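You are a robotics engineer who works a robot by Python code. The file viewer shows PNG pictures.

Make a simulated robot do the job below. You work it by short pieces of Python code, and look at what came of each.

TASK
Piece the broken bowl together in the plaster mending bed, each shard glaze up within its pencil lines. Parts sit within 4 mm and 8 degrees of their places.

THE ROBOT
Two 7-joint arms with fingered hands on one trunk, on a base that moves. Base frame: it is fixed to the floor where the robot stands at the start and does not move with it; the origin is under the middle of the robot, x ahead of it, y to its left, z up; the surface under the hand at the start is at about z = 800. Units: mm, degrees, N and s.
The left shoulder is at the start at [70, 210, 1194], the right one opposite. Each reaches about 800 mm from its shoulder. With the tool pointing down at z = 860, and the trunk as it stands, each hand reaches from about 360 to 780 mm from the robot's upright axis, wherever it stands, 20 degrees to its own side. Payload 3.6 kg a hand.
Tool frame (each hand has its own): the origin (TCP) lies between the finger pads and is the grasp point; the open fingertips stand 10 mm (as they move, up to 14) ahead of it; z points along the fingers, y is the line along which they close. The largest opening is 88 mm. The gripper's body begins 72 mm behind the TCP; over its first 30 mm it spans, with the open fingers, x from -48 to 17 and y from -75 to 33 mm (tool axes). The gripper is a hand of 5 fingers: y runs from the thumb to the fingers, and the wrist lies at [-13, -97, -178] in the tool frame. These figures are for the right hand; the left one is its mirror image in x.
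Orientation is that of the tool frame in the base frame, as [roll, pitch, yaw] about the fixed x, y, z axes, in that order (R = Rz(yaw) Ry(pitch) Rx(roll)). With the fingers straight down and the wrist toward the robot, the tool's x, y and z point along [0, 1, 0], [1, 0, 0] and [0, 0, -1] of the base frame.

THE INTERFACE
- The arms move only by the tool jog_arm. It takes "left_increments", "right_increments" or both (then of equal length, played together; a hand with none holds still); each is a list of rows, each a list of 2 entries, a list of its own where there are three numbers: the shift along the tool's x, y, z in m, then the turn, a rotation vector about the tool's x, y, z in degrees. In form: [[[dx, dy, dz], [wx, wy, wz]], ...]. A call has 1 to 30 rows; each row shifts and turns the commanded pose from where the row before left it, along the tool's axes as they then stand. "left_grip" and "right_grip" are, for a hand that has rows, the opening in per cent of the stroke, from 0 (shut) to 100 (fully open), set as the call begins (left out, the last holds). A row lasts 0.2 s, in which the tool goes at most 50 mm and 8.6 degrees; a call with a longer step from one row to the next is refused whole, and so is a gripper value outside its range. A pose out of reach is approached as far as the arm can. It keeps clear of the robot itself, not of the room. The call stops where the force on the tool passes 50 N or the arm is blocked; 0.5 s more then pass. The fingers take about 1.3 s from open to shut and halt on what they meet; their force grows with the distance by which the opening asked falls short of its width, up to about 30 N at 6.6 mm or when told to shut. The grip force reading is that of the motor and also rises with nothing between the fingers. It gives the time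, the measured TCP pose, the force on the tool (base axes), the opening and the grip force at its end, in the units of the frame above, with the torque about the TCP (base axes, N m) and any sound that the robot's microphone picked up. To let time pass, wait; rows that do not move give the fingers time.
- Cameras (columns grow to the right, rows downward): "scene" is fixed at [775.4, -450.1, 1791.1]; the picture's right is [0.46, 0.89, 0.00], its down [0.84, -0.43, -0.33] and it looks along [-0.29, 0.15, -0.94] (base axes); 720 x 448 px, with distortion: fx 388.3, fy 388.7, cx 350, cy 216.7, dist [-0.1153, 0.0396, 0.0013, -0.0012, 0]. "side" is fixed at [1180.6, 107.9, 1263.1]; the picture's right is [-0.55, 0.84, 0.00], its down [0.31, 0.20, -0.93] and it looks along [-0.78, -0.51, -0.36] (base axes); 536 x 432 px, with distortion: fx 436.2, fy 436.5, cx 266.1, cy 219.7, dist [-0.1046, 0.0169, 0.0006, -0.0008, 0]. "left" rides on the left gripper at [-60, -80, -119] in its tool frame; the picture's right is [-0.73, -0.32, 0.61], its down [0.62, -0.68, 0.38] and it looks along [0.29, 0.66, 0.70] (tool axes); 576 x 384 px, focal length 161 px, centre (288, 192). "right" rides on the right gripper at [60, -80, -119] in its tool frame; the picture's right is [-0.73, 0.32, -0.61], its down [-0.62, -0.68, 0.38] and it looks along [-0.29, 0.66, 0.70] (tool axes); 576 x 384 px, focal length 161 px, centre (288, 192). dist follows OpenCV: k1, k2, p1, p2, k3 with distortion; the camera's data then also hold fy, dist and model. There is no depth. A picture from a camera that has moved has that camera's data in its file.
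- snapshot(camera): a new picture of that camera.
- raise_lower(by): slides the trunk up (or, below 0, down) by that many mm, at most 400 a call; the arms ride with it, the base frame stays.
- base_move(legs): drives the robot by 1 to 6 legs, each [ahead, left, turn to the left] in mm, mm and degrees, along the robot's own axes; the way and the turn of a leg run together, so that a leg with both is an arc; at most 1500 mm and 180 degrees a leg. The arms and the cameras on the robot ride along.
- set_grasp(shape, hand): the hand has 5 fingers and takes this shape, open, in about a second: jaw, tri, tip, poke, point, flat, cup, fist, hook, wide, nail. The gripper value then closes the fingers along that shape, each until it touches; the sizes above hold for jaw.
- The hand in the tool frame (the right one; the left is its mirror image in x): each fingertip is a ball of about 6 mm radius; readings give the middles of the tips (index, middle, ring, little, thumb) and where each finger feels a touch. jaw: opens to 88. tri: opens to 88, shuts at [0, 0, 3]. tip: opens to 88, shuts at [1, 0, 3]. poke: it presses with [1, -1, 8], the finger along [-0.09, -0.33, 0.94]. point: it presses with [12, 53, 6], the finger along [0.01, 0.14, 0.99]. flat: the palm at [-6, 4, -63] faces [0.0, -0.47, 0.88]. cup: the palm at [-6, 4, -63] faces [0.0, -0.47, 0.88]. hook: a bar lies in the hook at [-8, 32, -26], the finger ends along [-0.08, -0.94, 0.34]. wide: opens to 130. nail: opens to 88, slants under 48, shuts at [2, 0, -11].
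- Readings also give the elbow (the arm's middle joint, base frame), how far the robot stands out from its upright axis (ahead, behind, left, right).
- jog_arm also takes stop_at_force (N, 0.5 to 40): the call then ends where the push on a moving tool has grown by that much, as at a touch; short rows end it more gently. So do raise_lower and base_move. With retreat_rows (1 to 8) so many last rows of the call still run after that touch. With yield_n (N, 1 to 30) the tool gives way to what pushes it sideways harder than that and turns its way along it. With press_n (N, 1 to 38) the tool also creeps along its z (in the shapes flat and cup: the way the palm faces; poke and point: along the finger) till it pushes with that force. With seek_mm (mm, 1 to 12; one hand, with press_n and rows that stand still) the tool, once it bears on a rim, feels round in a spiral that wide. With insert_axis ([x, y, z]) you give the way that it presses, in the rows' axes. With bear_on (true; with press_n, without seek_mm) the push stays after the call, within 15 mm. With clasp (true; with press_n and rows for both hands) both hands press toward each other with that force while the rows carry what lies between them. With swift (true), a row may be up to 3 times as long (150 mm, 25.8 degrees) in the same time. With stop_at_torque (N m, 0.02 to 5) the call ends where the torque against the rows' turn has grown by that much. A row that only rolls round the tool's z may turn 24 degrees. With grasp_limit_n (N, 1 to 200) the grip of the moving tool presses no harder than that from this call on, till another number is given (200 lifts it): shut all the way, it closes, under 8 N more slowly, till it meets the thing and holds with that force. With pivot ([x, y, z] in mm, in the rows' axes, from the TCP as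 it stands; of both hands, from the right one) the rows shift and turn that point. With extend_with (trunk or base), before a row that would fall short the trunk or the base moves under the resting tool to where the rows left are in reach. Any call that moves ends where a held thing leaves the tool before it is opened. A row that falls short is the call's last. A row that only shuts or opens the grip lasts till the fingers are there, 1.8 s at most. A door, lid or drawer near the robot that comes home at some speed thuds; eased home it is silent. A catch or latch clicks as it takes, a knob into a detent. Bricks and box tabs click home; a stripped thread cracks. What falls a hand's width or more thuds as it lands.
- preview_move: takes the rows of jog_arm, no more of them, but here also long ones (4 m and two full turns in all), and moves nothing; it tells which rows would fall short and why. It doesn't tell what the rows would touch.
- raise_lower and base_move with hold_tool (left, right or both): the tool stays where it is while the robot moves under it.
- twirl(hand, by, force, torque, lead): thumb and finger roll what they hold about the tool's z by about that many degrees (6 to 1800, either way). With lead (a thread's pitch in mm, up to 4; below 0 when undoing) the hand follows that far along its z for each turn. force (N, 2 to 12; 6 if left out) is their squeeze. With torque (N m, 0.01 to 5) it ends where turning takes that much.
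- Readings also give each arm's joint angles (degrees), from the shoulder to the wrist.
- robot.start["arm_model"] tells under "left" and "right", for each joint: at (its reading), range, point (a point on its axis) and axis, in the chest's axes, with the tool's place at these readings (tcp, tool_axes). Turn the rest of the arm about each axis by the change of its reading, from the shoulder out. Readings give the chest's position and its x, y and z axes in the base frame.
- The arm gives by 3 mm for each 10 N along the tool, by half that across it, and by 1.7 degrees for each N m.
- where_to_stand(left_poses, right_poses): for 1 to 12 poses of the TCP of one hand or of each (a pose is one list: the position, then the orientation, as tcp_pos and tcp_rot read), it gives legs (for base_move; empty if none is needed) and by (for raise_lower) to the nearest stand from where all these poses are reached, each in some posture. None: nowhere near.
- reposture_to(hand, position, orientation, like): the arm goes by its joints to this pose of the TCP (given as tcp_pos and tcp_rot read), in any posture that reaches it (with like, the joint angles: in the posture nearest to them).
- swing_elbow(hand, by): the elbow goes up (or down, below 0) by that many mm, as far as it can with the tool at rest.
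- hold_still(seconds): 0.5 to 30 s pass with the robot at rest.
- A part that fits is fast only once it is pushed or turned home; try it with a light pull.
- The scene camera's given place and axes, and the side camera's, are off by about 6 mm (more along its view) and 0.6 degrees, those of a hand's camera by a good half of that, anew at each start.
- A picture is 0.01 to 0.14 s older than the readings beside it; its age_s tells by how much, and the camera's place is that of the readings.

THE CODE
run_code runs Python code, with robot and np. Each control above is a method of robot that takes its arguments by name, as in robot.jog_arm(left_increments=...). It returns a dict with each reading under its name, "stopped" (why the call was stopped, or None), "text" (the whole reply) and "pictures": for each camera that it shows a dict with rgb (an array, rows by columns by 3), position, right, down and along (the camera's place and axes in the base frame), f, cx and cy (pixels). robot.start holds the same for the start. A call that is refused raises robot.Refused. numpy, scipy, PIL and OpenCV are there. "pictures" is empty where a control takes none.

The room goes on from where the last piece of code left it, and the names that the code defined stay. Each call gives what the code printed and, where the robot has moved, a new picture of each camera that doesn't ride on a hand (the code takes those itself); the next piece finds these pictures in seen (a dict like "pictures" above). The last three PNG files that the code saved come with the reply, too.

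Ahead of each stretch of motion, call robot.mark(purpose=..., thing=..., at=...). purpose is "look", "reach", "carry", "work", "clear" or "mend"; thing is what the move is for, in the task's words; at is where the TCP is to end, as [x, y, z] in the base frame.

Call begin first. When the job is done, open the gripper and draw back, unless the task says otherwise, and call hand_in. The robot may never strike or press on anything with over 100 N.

Request:
begin()

```text
The code runs in /workdir/runs/start0.
time: 0.0
left_tcp_pos: [538.3, -76.3, 1150.9]
left_tcp_rot: [-180.0, -0.1, 90.0]
left_contact_force: [0.1, -0.6, 1.0]
left_wrist_torque: [0.0, 0.02, 0.0]
left_gripper_width: 87.9
left_finger_force: 0.0
left_shape: jaw
left_fingertips: [[-4.7, 49.3, 2.2], [9.7, 50.0, 3.3], [22.6, 49.7, 0.4], [36.3, 47.9, -15.6], [0.1, -49.6, 2.1]]
left_joint angles: [115.9, 6.6, -97.2, 85.8, 79.4, -80.8, 80.8]
left_elbow: [346.0, 215.9, 1323.3]
right_tcp_pos: [331.7, -406.8, 1098.5]
right_tcp_rot: [-179.9, 0.0, 90.0]
right_contact_force: [0.0, -0.6, -0.3]
right_wrist_torque: [0.03, -0.04, 0.0]
right_gripper_width: 87.7
right_finger_force: 0.0
right_shape: jaw
right_fingertips: [[5.5, 48.5, 2.0], [-8.3, 49.9, 2.9], [-23.0, 50.0, 0.2], [-36.6, 47.7, -15.8], [-0.1, -50.3, 1.3]]
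right_joint angles: [-62.5, 66.0, 89.7, 136.5, 86.1, -80.9, 22.7]
right_elbow: [-16.8, -501.2, 1146.7]
trunk travel left (down, up): [-730.0, 210.0]
robot x, y, heading: [1.0, -1.0, -0.2]
stands out: [602.0, 267.0, 276.0, 565.0]
chest position: [2.4, -3.1, 1194.3]
chest axes: [[1.0, 0.0, -0.0019], [0.0, 1.0, 0.0017], [0.0019, -0.0017, 1.0]]
at 0 s; pictures: scene, side
```

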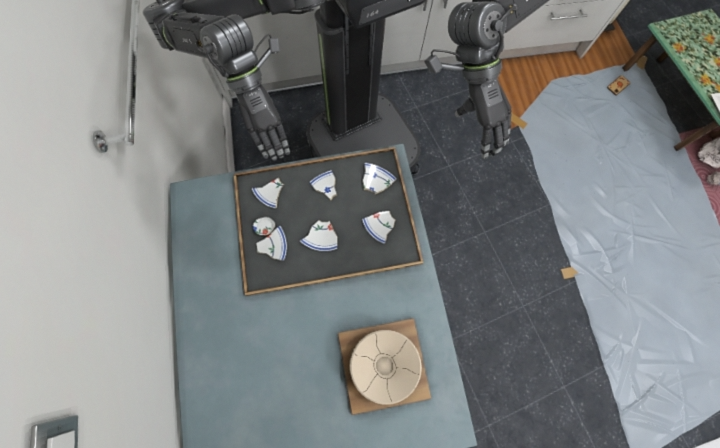

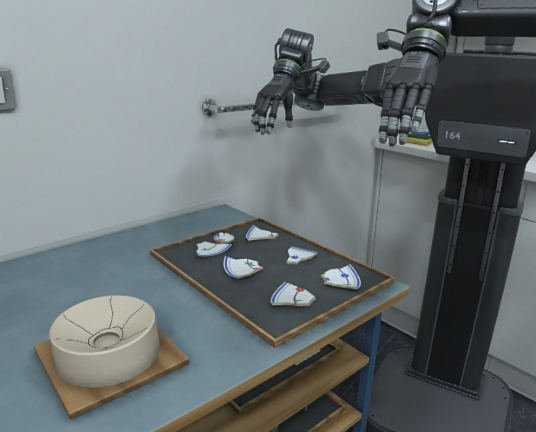

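```python
import numpy as np, cv2, json
from PIL import Image
print(robot.start.keys())
P=robot.start['pictures']
for k,v in P.items():
    print(k,{kk:(vv if kk!='rgb' else vv.shape) for kk,vv in v.items()})
def save(img,name,scale=1,box=None):
    if box is not None:
        img=img[box[1]:box[3],box[0]:box[2]]
    if scale!=1:
        img=cv2.resize(np.ascontiguousarray(img),None,fx=scale,fy=scale,interpolation=cv2.INTER_CUBIC)
    Image.fromarray(img).save(name)
save(P['scene']['rgb'],'a.png',5,(220,135,440,305))
save(P['scene']['rgb'],'b.png',8,(325,310,445,420))
save(P['side']['rgb'],'c.png',3,(20,190,420,432))
print(robot.start['arm_model'])
```

```text
dict_keys(['stopped', 'text', 'time', 'left_tcp_pos', 'left_tcp_rot', 'left_contact_force', 'left_wrist_torque', 'left_gripper_width', 'left_finger_force', 'left_shape', 'left_fingertips', 'left_joint angles', 'left_elbow', 'right_tcp_pos', 'right_tcp_rot', 'right_contact_force', 'right_wrist_torque', 'right_gripper_width', 'right_finger_force', 'right_shape', 'right_fingertips', 'right_joint angles', 'right_elbow', 'trunk travel left (down, up)', 'robot x, y, heading', 'stands out', 'chest position', 'chest axes', 'pictures', 'arm_model'])
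scene {'position': array([ 775.4, -450.1, 1791.1]), 'right': array([0.4595, 0.8882, 0.    ]), 'down': array([ 0.8387, -0.4339, -0.3291]), 'along': array([-0.2923,  0.1512, -0.9443]), 'f': 388.3, 'cx': 350.0, 'cy': 216.7, 'fy': 388.7, 'dist': array([-0.1153,  0.0396,  0.0013, -0.0012,  0.    ]), 'model': 'radial', 'age_s': 0.037, 'rgb': (448, 720, 3)}
right {'position': array([ 252.5, -348. , 1217.4]), 'right': array([ 0.3248, -0.7261,  0.6061]), 'down': array([-0.6806, -0.6244, -0.3834]), 'along': array([ 0.6568, -0.2879, -0.6969]), 'f': 161.1, 'cx': 288.0, 'cy': 192.0, 'age_s': 0.041, 'rgb': (384, 576, 3)}
left {'position': array([ 458.2, -136.6, 1270.4]), 'right': array([-0.3237, -0.7257, -0.6072]), 'down': array([-0.6813,  0.624 , -0.3828]), 'along': array([ 0.6566,  0.2898, -0.6964]), 'f': 161.1, 'cx': 288.0, 'cy': 192.0, 'age_s': 0.034, 'rgb': (384, 576, 3)}
side {'position': array([1180.6,  107.9, 1263.1]), 'right': array([-0.5471,  0.837 ,  0.    ]), 'down': array([ 0.3052,  0.1995, -0.9312]), 'along': array([-0.7794, -0.5095, -0.3646]), 'f': 436.2, 'cx': 266.1, 'cy': 219.7, 'fy': 436.5, 'dist': array([-0.1046,  0.0169,  0.0006, -0.0008,  0.    ]), 'model': 'radial', 'age_s': 0.016, 'rgb': (432, 536, 3)}
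{'left': {'at': [115.89, 6.61, -97.2, 85.82, 79.43, -80.84, 80.77], 'range': [[-66.0, 170.0], [-23.0, 147.0], [-147.0, 147.0], [2.0, 144.0], [-164.0, 164.0], [-81.0, 81.0], [-172.0, 172.0]], 'point': [[67.7, 144.4, 0.0], [67.7, 212.4, -0.1], [149.9, 223.0, 40.0], [346.2, 219.2, 131.7], [392.5, 133.9, 141.7], [436.5, -59.1, 136.0], [469.7, -59.2, 92.2]], 'axis': [[0.0, -1.0, 0.0017], [-0.4384, 0.0016, 0.8988], [-0.8928, -0.1159, -0.4353], [0.422, 0.1229, -0.8982], [-0.2223, 0.9746, 0.0289], [-0.7866, -0.1618, -0.5959], [-0.6041, 0.0019, 0.7969]], 'slides': [False, False, False, False, False, False, False], 'tcp': [533.9, -72.2, -41.5], 'tool_axes': [[0.0, 1.0, -0.0024], [1.0, 0.0, 0.0029], [0.0029, -0.0024, -1.0]]}, 'right': {'at': [-62.55, 65.98, 89.73, 136.45, 86.13, -80.94, 22.69], 'range': [[-66.0, 170.0], [-23.0, 147.0], [-147.0, 147.0], [2.0, 144.0], [-164.0, 164.0], [-81.0, 81.0], [-172.0, 172.0]], 'point': [[67.7, -140.3, 0.5], [67.7, -208.2, 0.6], [34.5, -292.3, -16.6], [-19.4, -500.3, -44.5], [67.0, -491.6, 0.2], [229.6, -415.9, 84.2], [262.8, -416.0, 40.3]], 'axis': [[0.0, -1.0, 0.0017], [-0.4627, 0.0015, 0.8865], [-0.3609, -0.9137, -0.1868], [-0.4589, -0.0004, 0.8885], [0.8209, 0.3823, 0.4242], [0.308, -0.922, 0.2347], [0.6041, -0.0011, -0.7969]], 'slides': [False, False, False, False, False, False, False], 'tcp': [327.0, -403.6, -93.4], 'tool_axes': [[-0.0007, 1.0, -0.0019], [1.0, 0.0007, 0.0029], [0.0029, -0.0019, -1.0]]}}
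at 0 s; pictures: a.png, b.png, c.png
```

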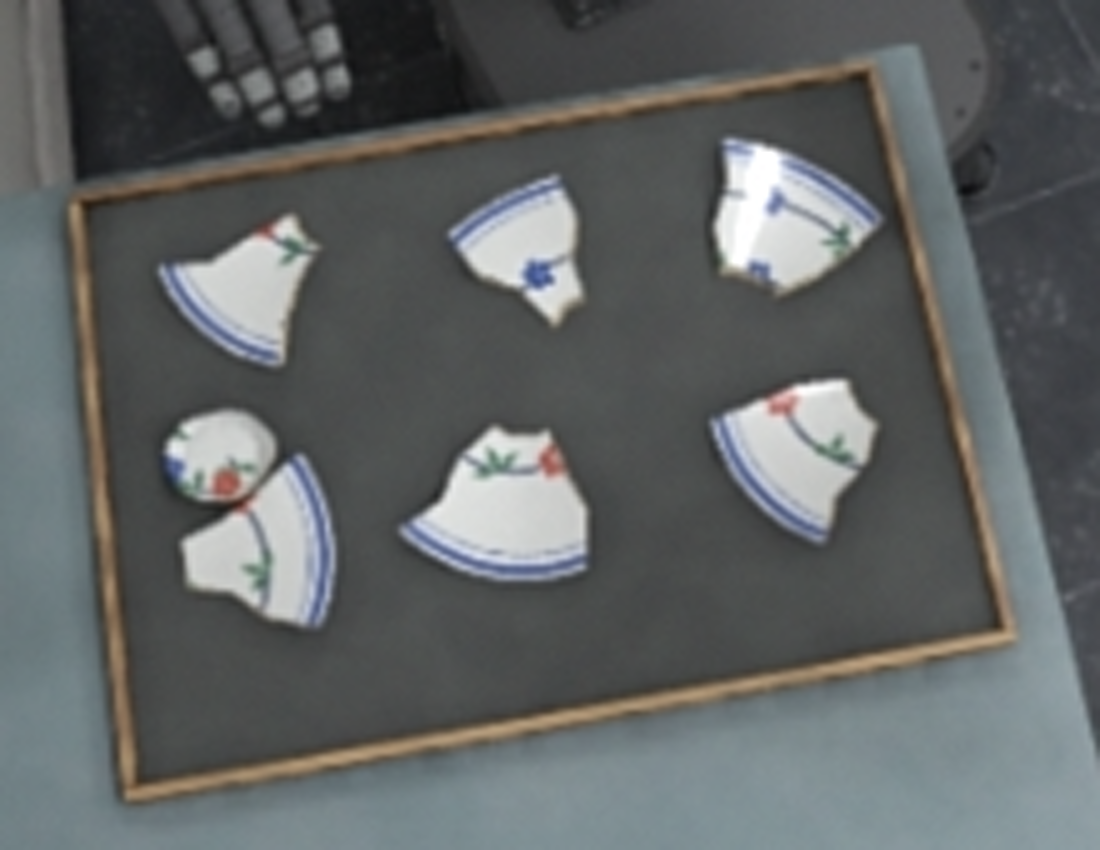

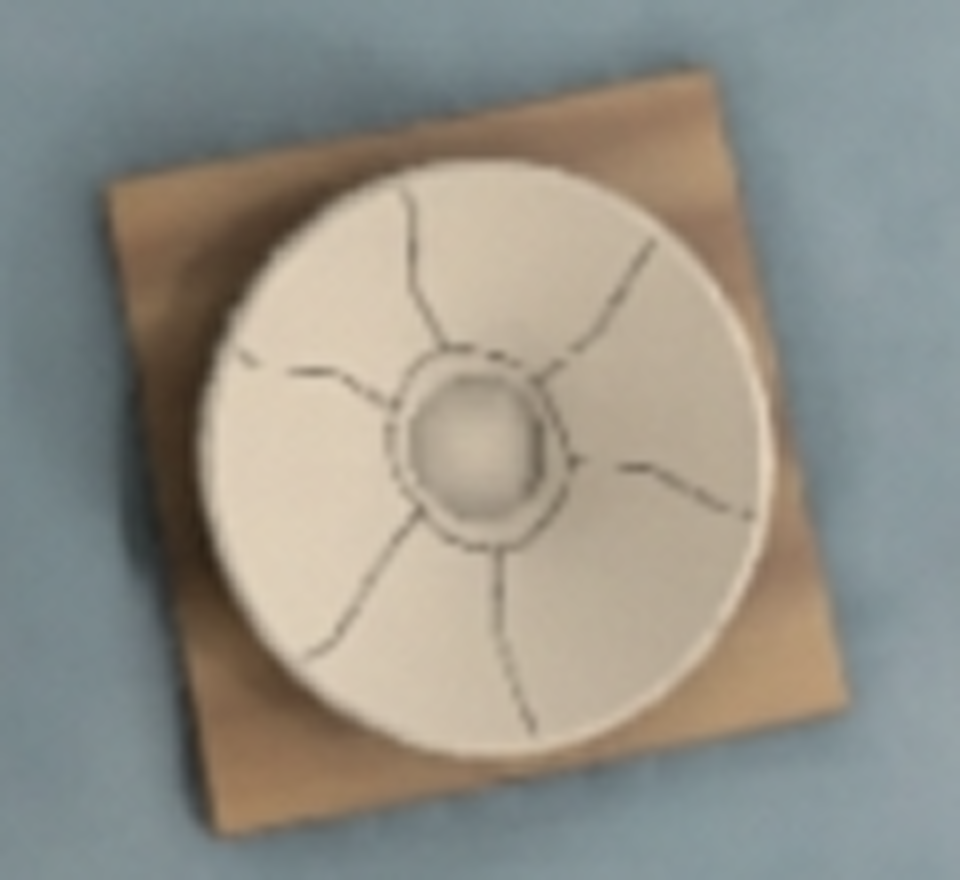

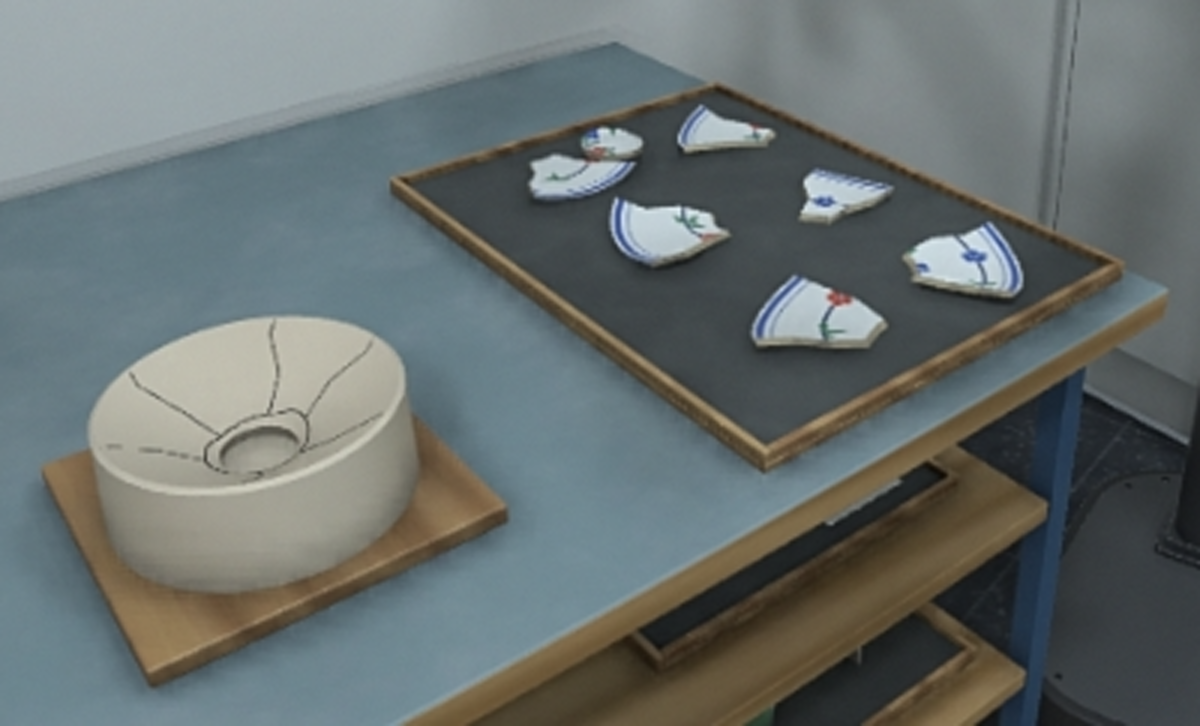

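```python
def snap(cam,n=1):
    ims=[]
    for i in range(n):
        r=robot.snapshot(camera=cam)
        p=r['pictures'][cam]
        ims.append(p['rgb'].astype(np.float32))
    p=dict(p); p['rgb']=np.clip(np.mean(ims,0)+0.5,0,255).astype(np.uint8); p['f32']=np.mean(ims,0)
    p['ims']=ims
    return p
S0=snap('scene',6); D0=snap('side',6)
print(np.std(S0['ims'],0).mean(), np.std(D0['ims'],0).mean())
L0=snap('left',2); R0=snap('right',2)
save(L0['rgb'],'a.png',2); save(R0['rgb'],'b.png',2)
save(D0['rgb'],'c.png',6,(190,210,370,315))
print(robot.snapshot(camera='scene')['text'])
```

```text
0.69692874 0.6630224
taken
at 0 s; pictures: a.png, b.png, c.png
```

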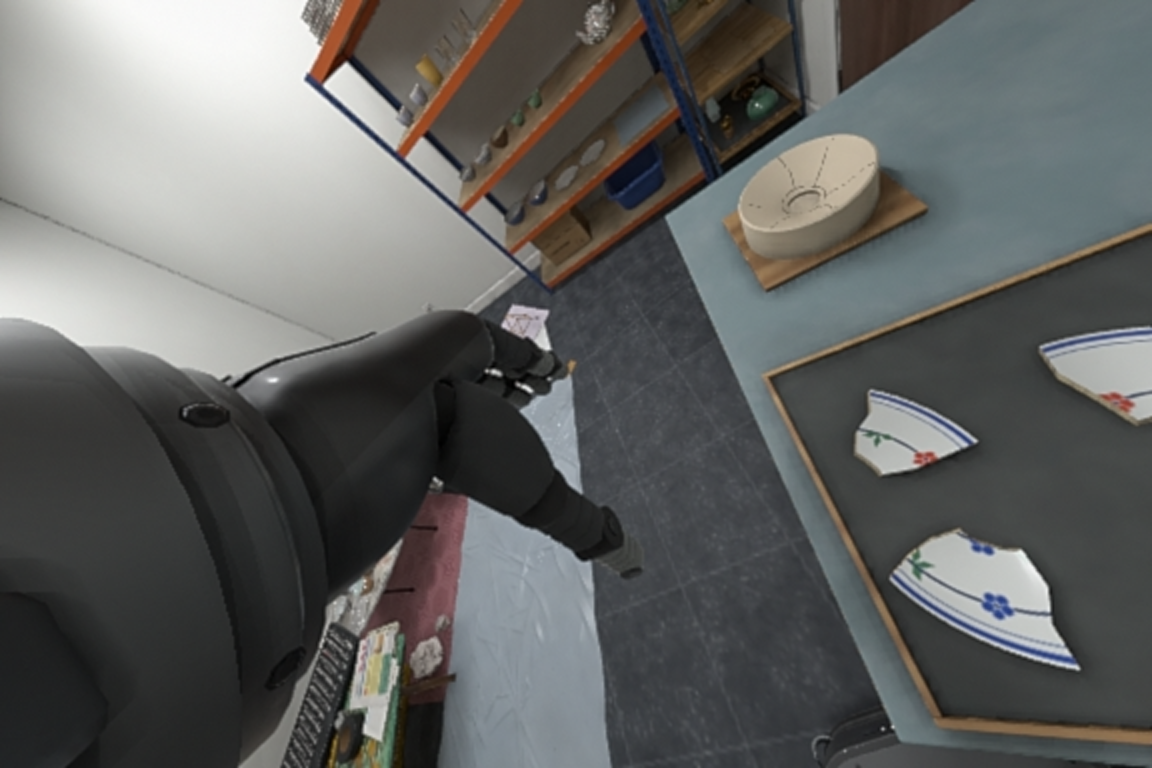

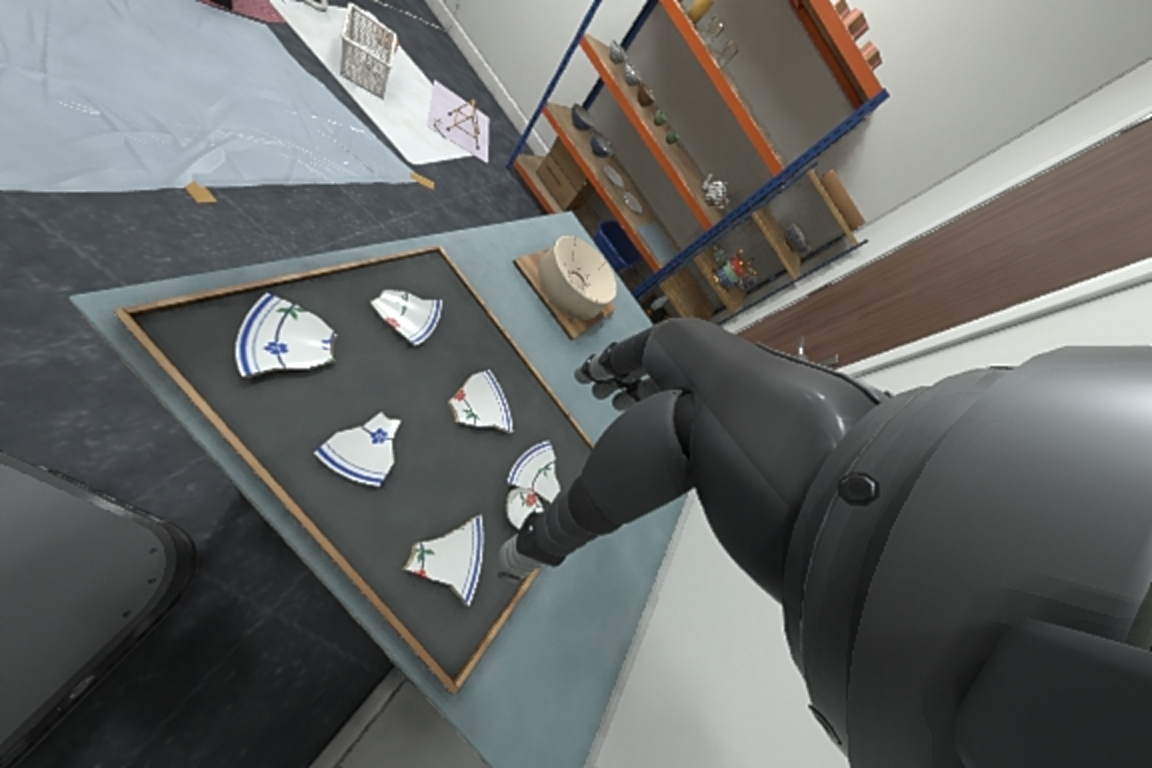

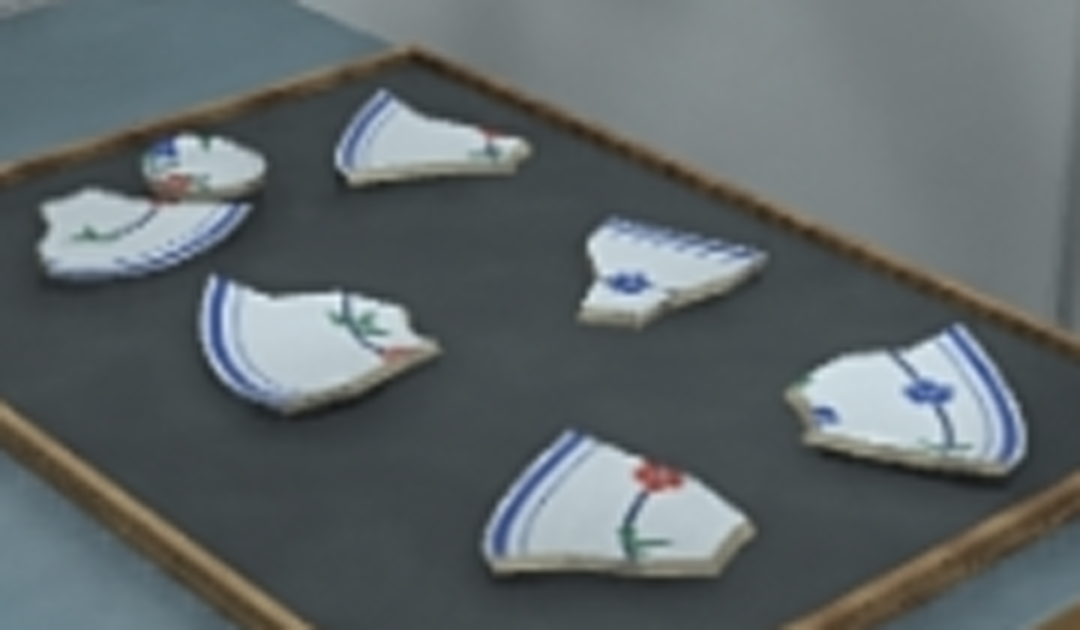

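```python
from scipy.spatial.transform import Rotation as Rot
from scipy.optimize import least_squares
def camof(p):
    R=np.array([p['right'],p['down'],p['along']],float)
    u,s,vt=np.linalg.svd(R); R=u@vt
    return dict(pos=np.array(p['position'],float),R=R,fx=p['f'],fy=p.get('fy',p['f']),cx=p['cx'],cy=p['cy'],dist=np.array(p.get('dist',np.zeros(5)),float))
def proj(c,X):
    X=np.asarray(X,float); q=(X-c['pos'])@c['R'].T
    x=q[...,0]/q[...,2]; y=q[...,1]/q[...,2]
    k1,k2,p1,p2,k3=c['dist']; r2=x*x+y*y
    f=1+k1*r2+k2*r2*r2+k3*r2**3
    xd=x*f+2*p1*x*y+p2*(r2+2*x*x); yd=y*f+p1*(r2+2*y*y)+2*p2*x*y
    return np.stack([c['fx']*xd+c['cx'],c['fy']*yd+c['cy']],-1)
def ray(c,uv):
    uv=np.asarray(uv,float)
    xd=(uv[...,0]-c['cx'])/c['fx']; yd=(uv[...,1]-c['cy'])/c['fy']
    x=xd.copy(); y=yd.copy(); k1,k2,p1,p2,k3=c['dist']
    for i in range(20):
        r2=x*x+y*y; f=1+k1*r2+k2*r2*r2+k3*r2**3
        x=(xd-2*p1*x*y-p2*(r2+2*x*x))/f; y=(yd-p1*(r2+2*y*y)-2*p2*x*y)/f
    d=np.stack([x,y,np.ones_like(x)],-1)@c['R']
    return d/np.linalg.norm(d,axis=-1,keepdims=True)
def onz(c,uv,z):
    d=ray(c,uv); t=(z-c['pos'][2])/d[...,2]
    return c['pos']+d*t[...,None]
def tri(obs):
    A=np.zeros((3,3)); b=np.zeros(3)
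    for c,uv in obs:
        d=ray(c,uv); M=np.eye(3)-np.outer(d,d); A+=M; b+=M@c['pos']
    X=np.linalg.solve(A,b)
    return X,[np.round(proj(c,X)-uv,1) for c,uv in obs]
cS,cD,cL0,cR0=camof(S0),camof(D0),camof(L0),camof(R0)
np.set_printoptions(precision=2,suppress=True,linewidth=160)
def zoom(img,box,s,name=None,grid=10,pts=None,lines=None):
    x0,y0,x1,y1=box
    im=cv2.resize(np.ascontiguousarray(img[y0:y1,x0:x1]),None,fx=s,fy=s,interpolation=cv2.INTER_CUBIC)
    im=np.clip(im,0,255).astype(np.uint8).copy()
    if grid:
        for x in range((x0//grid+1)*grid,x1,grid):
            X=int((x-x0+.5)*s); cv2.line(im,(X,0),(X,8),(255,255,0),1); cv2.putText(im,str(x),(X-12,20),0,0.38,(255,255,0),1)
        for y in range((y0//grid+1)*grid,y1,grid):
            Y=int((y-y0+.5)*s); cv2.line(im,(0,Y),(8,Y),(255,255,0),1); cv2.putText(im,str(y),(10,Y+4),0,0.38,(255,255,0),1)
    if pts is not None:
        for p in pts:
            cv2.circle(im,(int((p[0]-x0+.5)*s),int((p[1]-y0+.5)*s)),2,(255,0,255),-1)
    if lines is not None:
        for L,col in lines:
            q=np.round(((np.asarray(L)-[x0,y0]+.5)*s-.5)*16).astype(np.int32)
            cv2.polylines(im,[q],False,col,1,cv2.LINE_AA,4)
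    if name: Image.fromarray(im).save(name)
    return im
# tray outer top corners: (near-right, near-left, far-left, far-right)
sc=[(220+70/5,135+198/5),(220+876/5,135+62/5),(220+1016/5,135+634/5),(220+125/5,135+798/5)]
sd=[(20+716/3,190+84/3),(20+1124/3,190+263/3),(20+767/3,190+458/3),(20+391/3,190+180/3)]
rr=[(455/2,692/2),(116/2,311/2),(442/2,247/2),None]
ll=[None,(938/2,722/2),(763/2,375/2),None]
for i in range(4):
    o=[(cS,np.array(sc[i])-.5),(cD,np.array(sd[i])-.5)]
    print(tri(o))
    if rr[i]: o.append((cR0,np.array(rr[i])-.5))
    if ll[i]: o.append((cL0,np.array(ll[i])-.5))
    print('  ',tri(o))
print(tri([(cS,(325+475/8-.5,310+447/8-.5)),(cD,(20+257/3-.5,190+452/3-.5))]))
```

```text
(array([ 224.41, -532.03,  823.12]), [array([-1.3,  3.6]), array([ 3.5, -1.3])])
   (array([ 219.76, -534.02,  820.22]), [array([-2.3,  3. ]), array([ 3.9, -0.9]), array([ 0.3, -1.9])])
(array([355.89, -96.96, 824.14]), [array([-1.8,  3.5]), array([ 4.8, -2.2])])
   (array([ 350.14, -100.29,  817.43]), [array([-4.1,  3.5]), array([ 3.8, -0.9]), array([-1.2, -3.2]), array([-1.3,  1.8])])
(array([ 675.  , -193.07,  821.45]), [array([-1.2,  3.9]), array([ 6. , -2.1])])
   (array([ 672.  , -197.96,  816.15]), [array([-3.8,  4.2]), array([ 4.4, -1.4]), array([-0.4, -1.9]), array([-0.8,  1.3])])
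(array([ 543.53, -628.38,  822.49]), [array([-0.9,  3.7]), array([ 3.9, -0.8])])
   (array([ 543.53, -628.38,  822.49]), [array([-0.9,  3.7]), array([ 3.9, -0.8])])
(array([ 848.34, -400.45,  844.35]), [array([-0.3,  3.8]), array([ 5.6, -1.1])])
at 0 s; pictures: none, as the robot has not moved
```

```python
zoom(D0['rgb'],(28,285,198,425),7,'a.png')
zoom(L0['rgb'],(350,55,475,155),9,'b.png')
zoom(R0['rgb'],(105,130,300,315),6,'c.png')
```

```text
at 0 s; pictures: a.png, b.png, c.png
```

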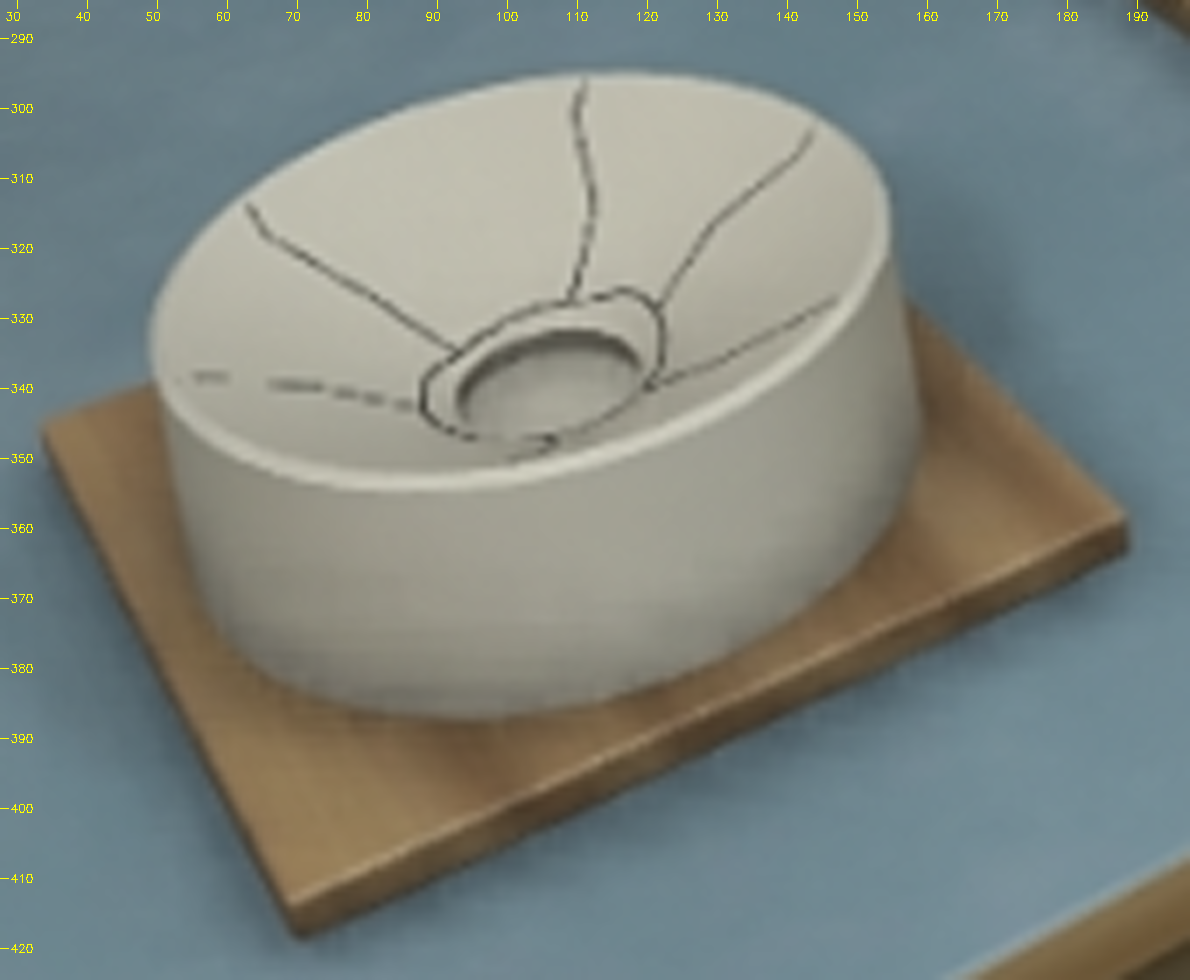

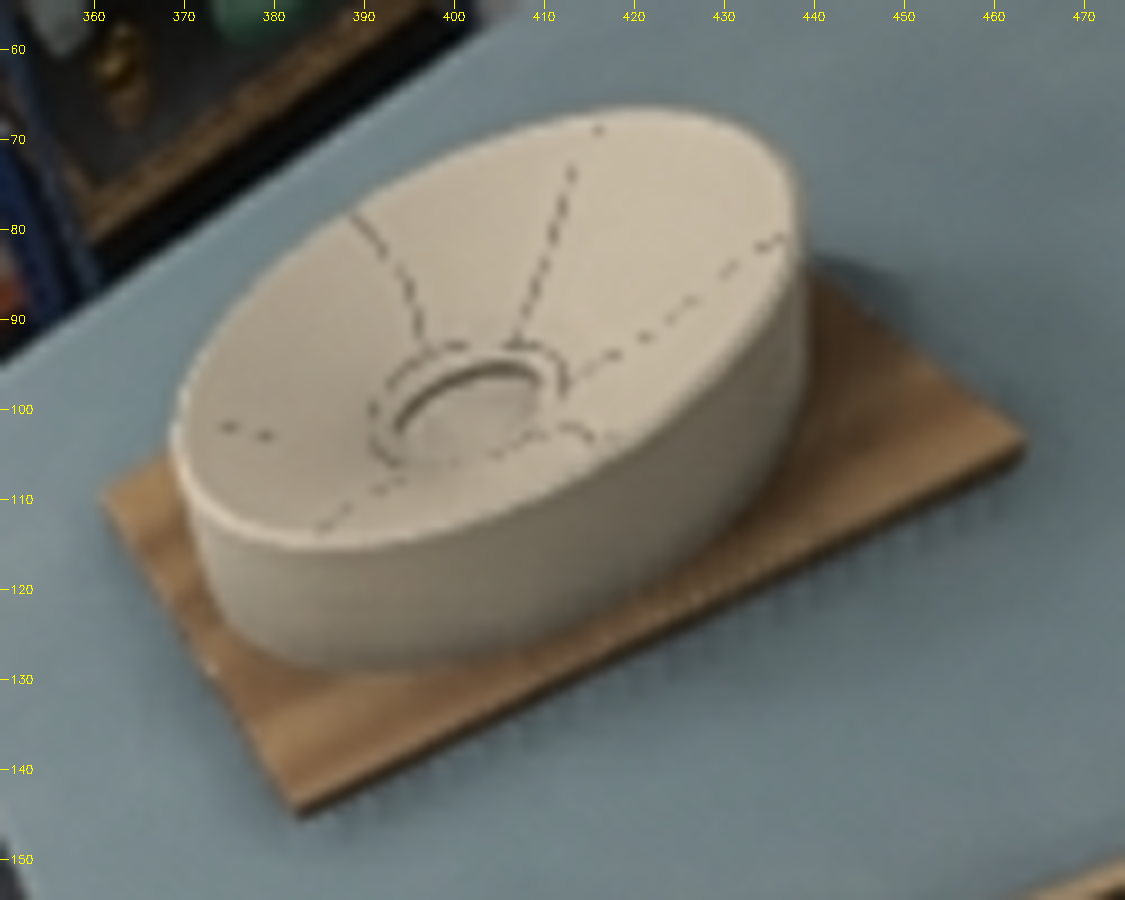

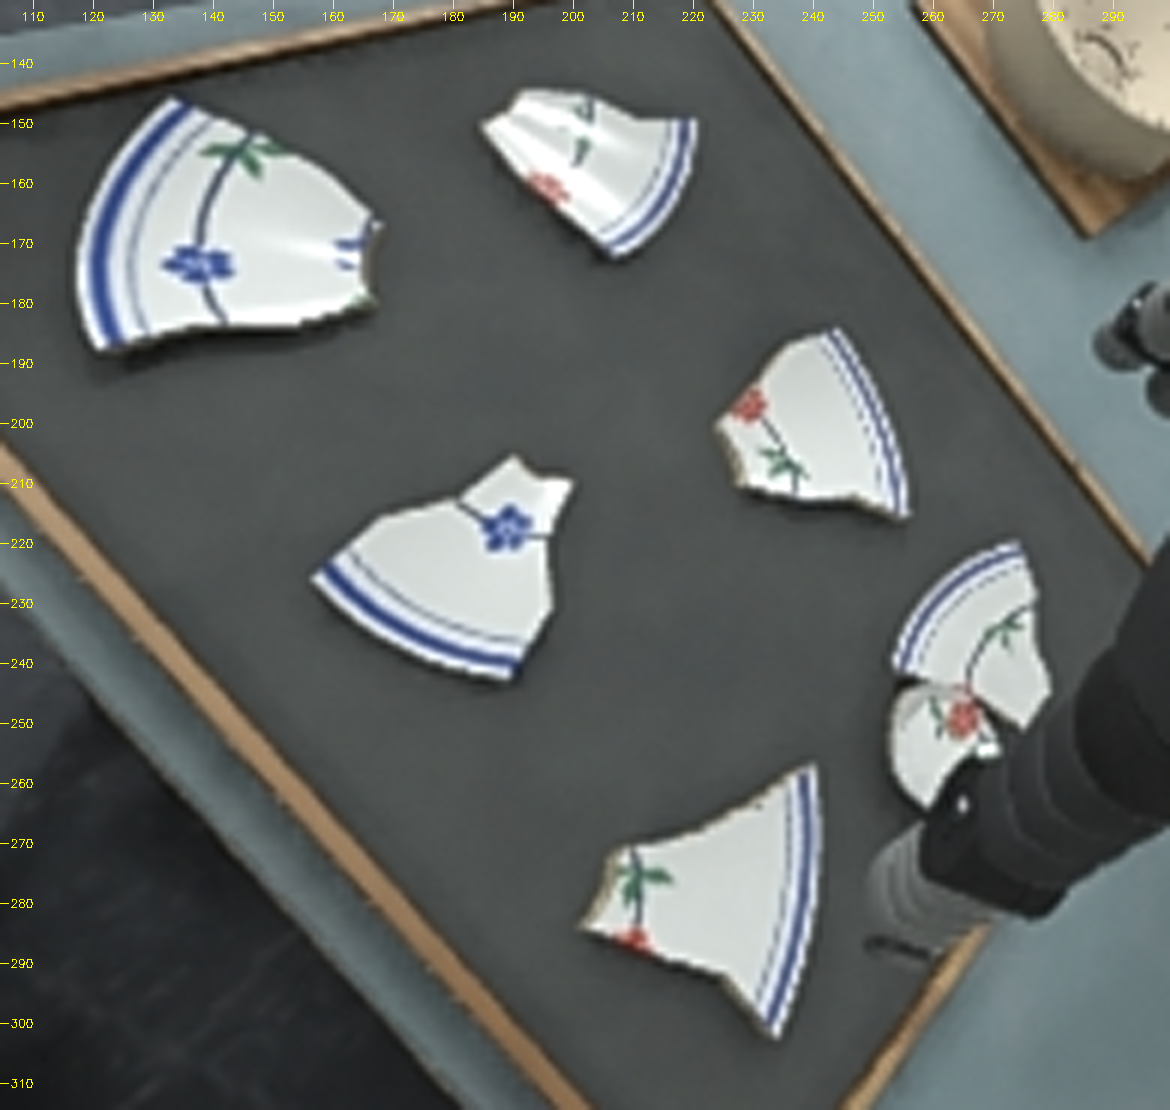

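```python
zoom(S0['rgb'],(244,155,404,270),8,'a.png')
zoom(D0['rgb'],(190,215,370,315),8,'b.png')
zoom(L0['rgb'],(415,150,576,345),6,'c.png')
```

```text
at 0 s; pictures: a.png, b.png, c.png
```

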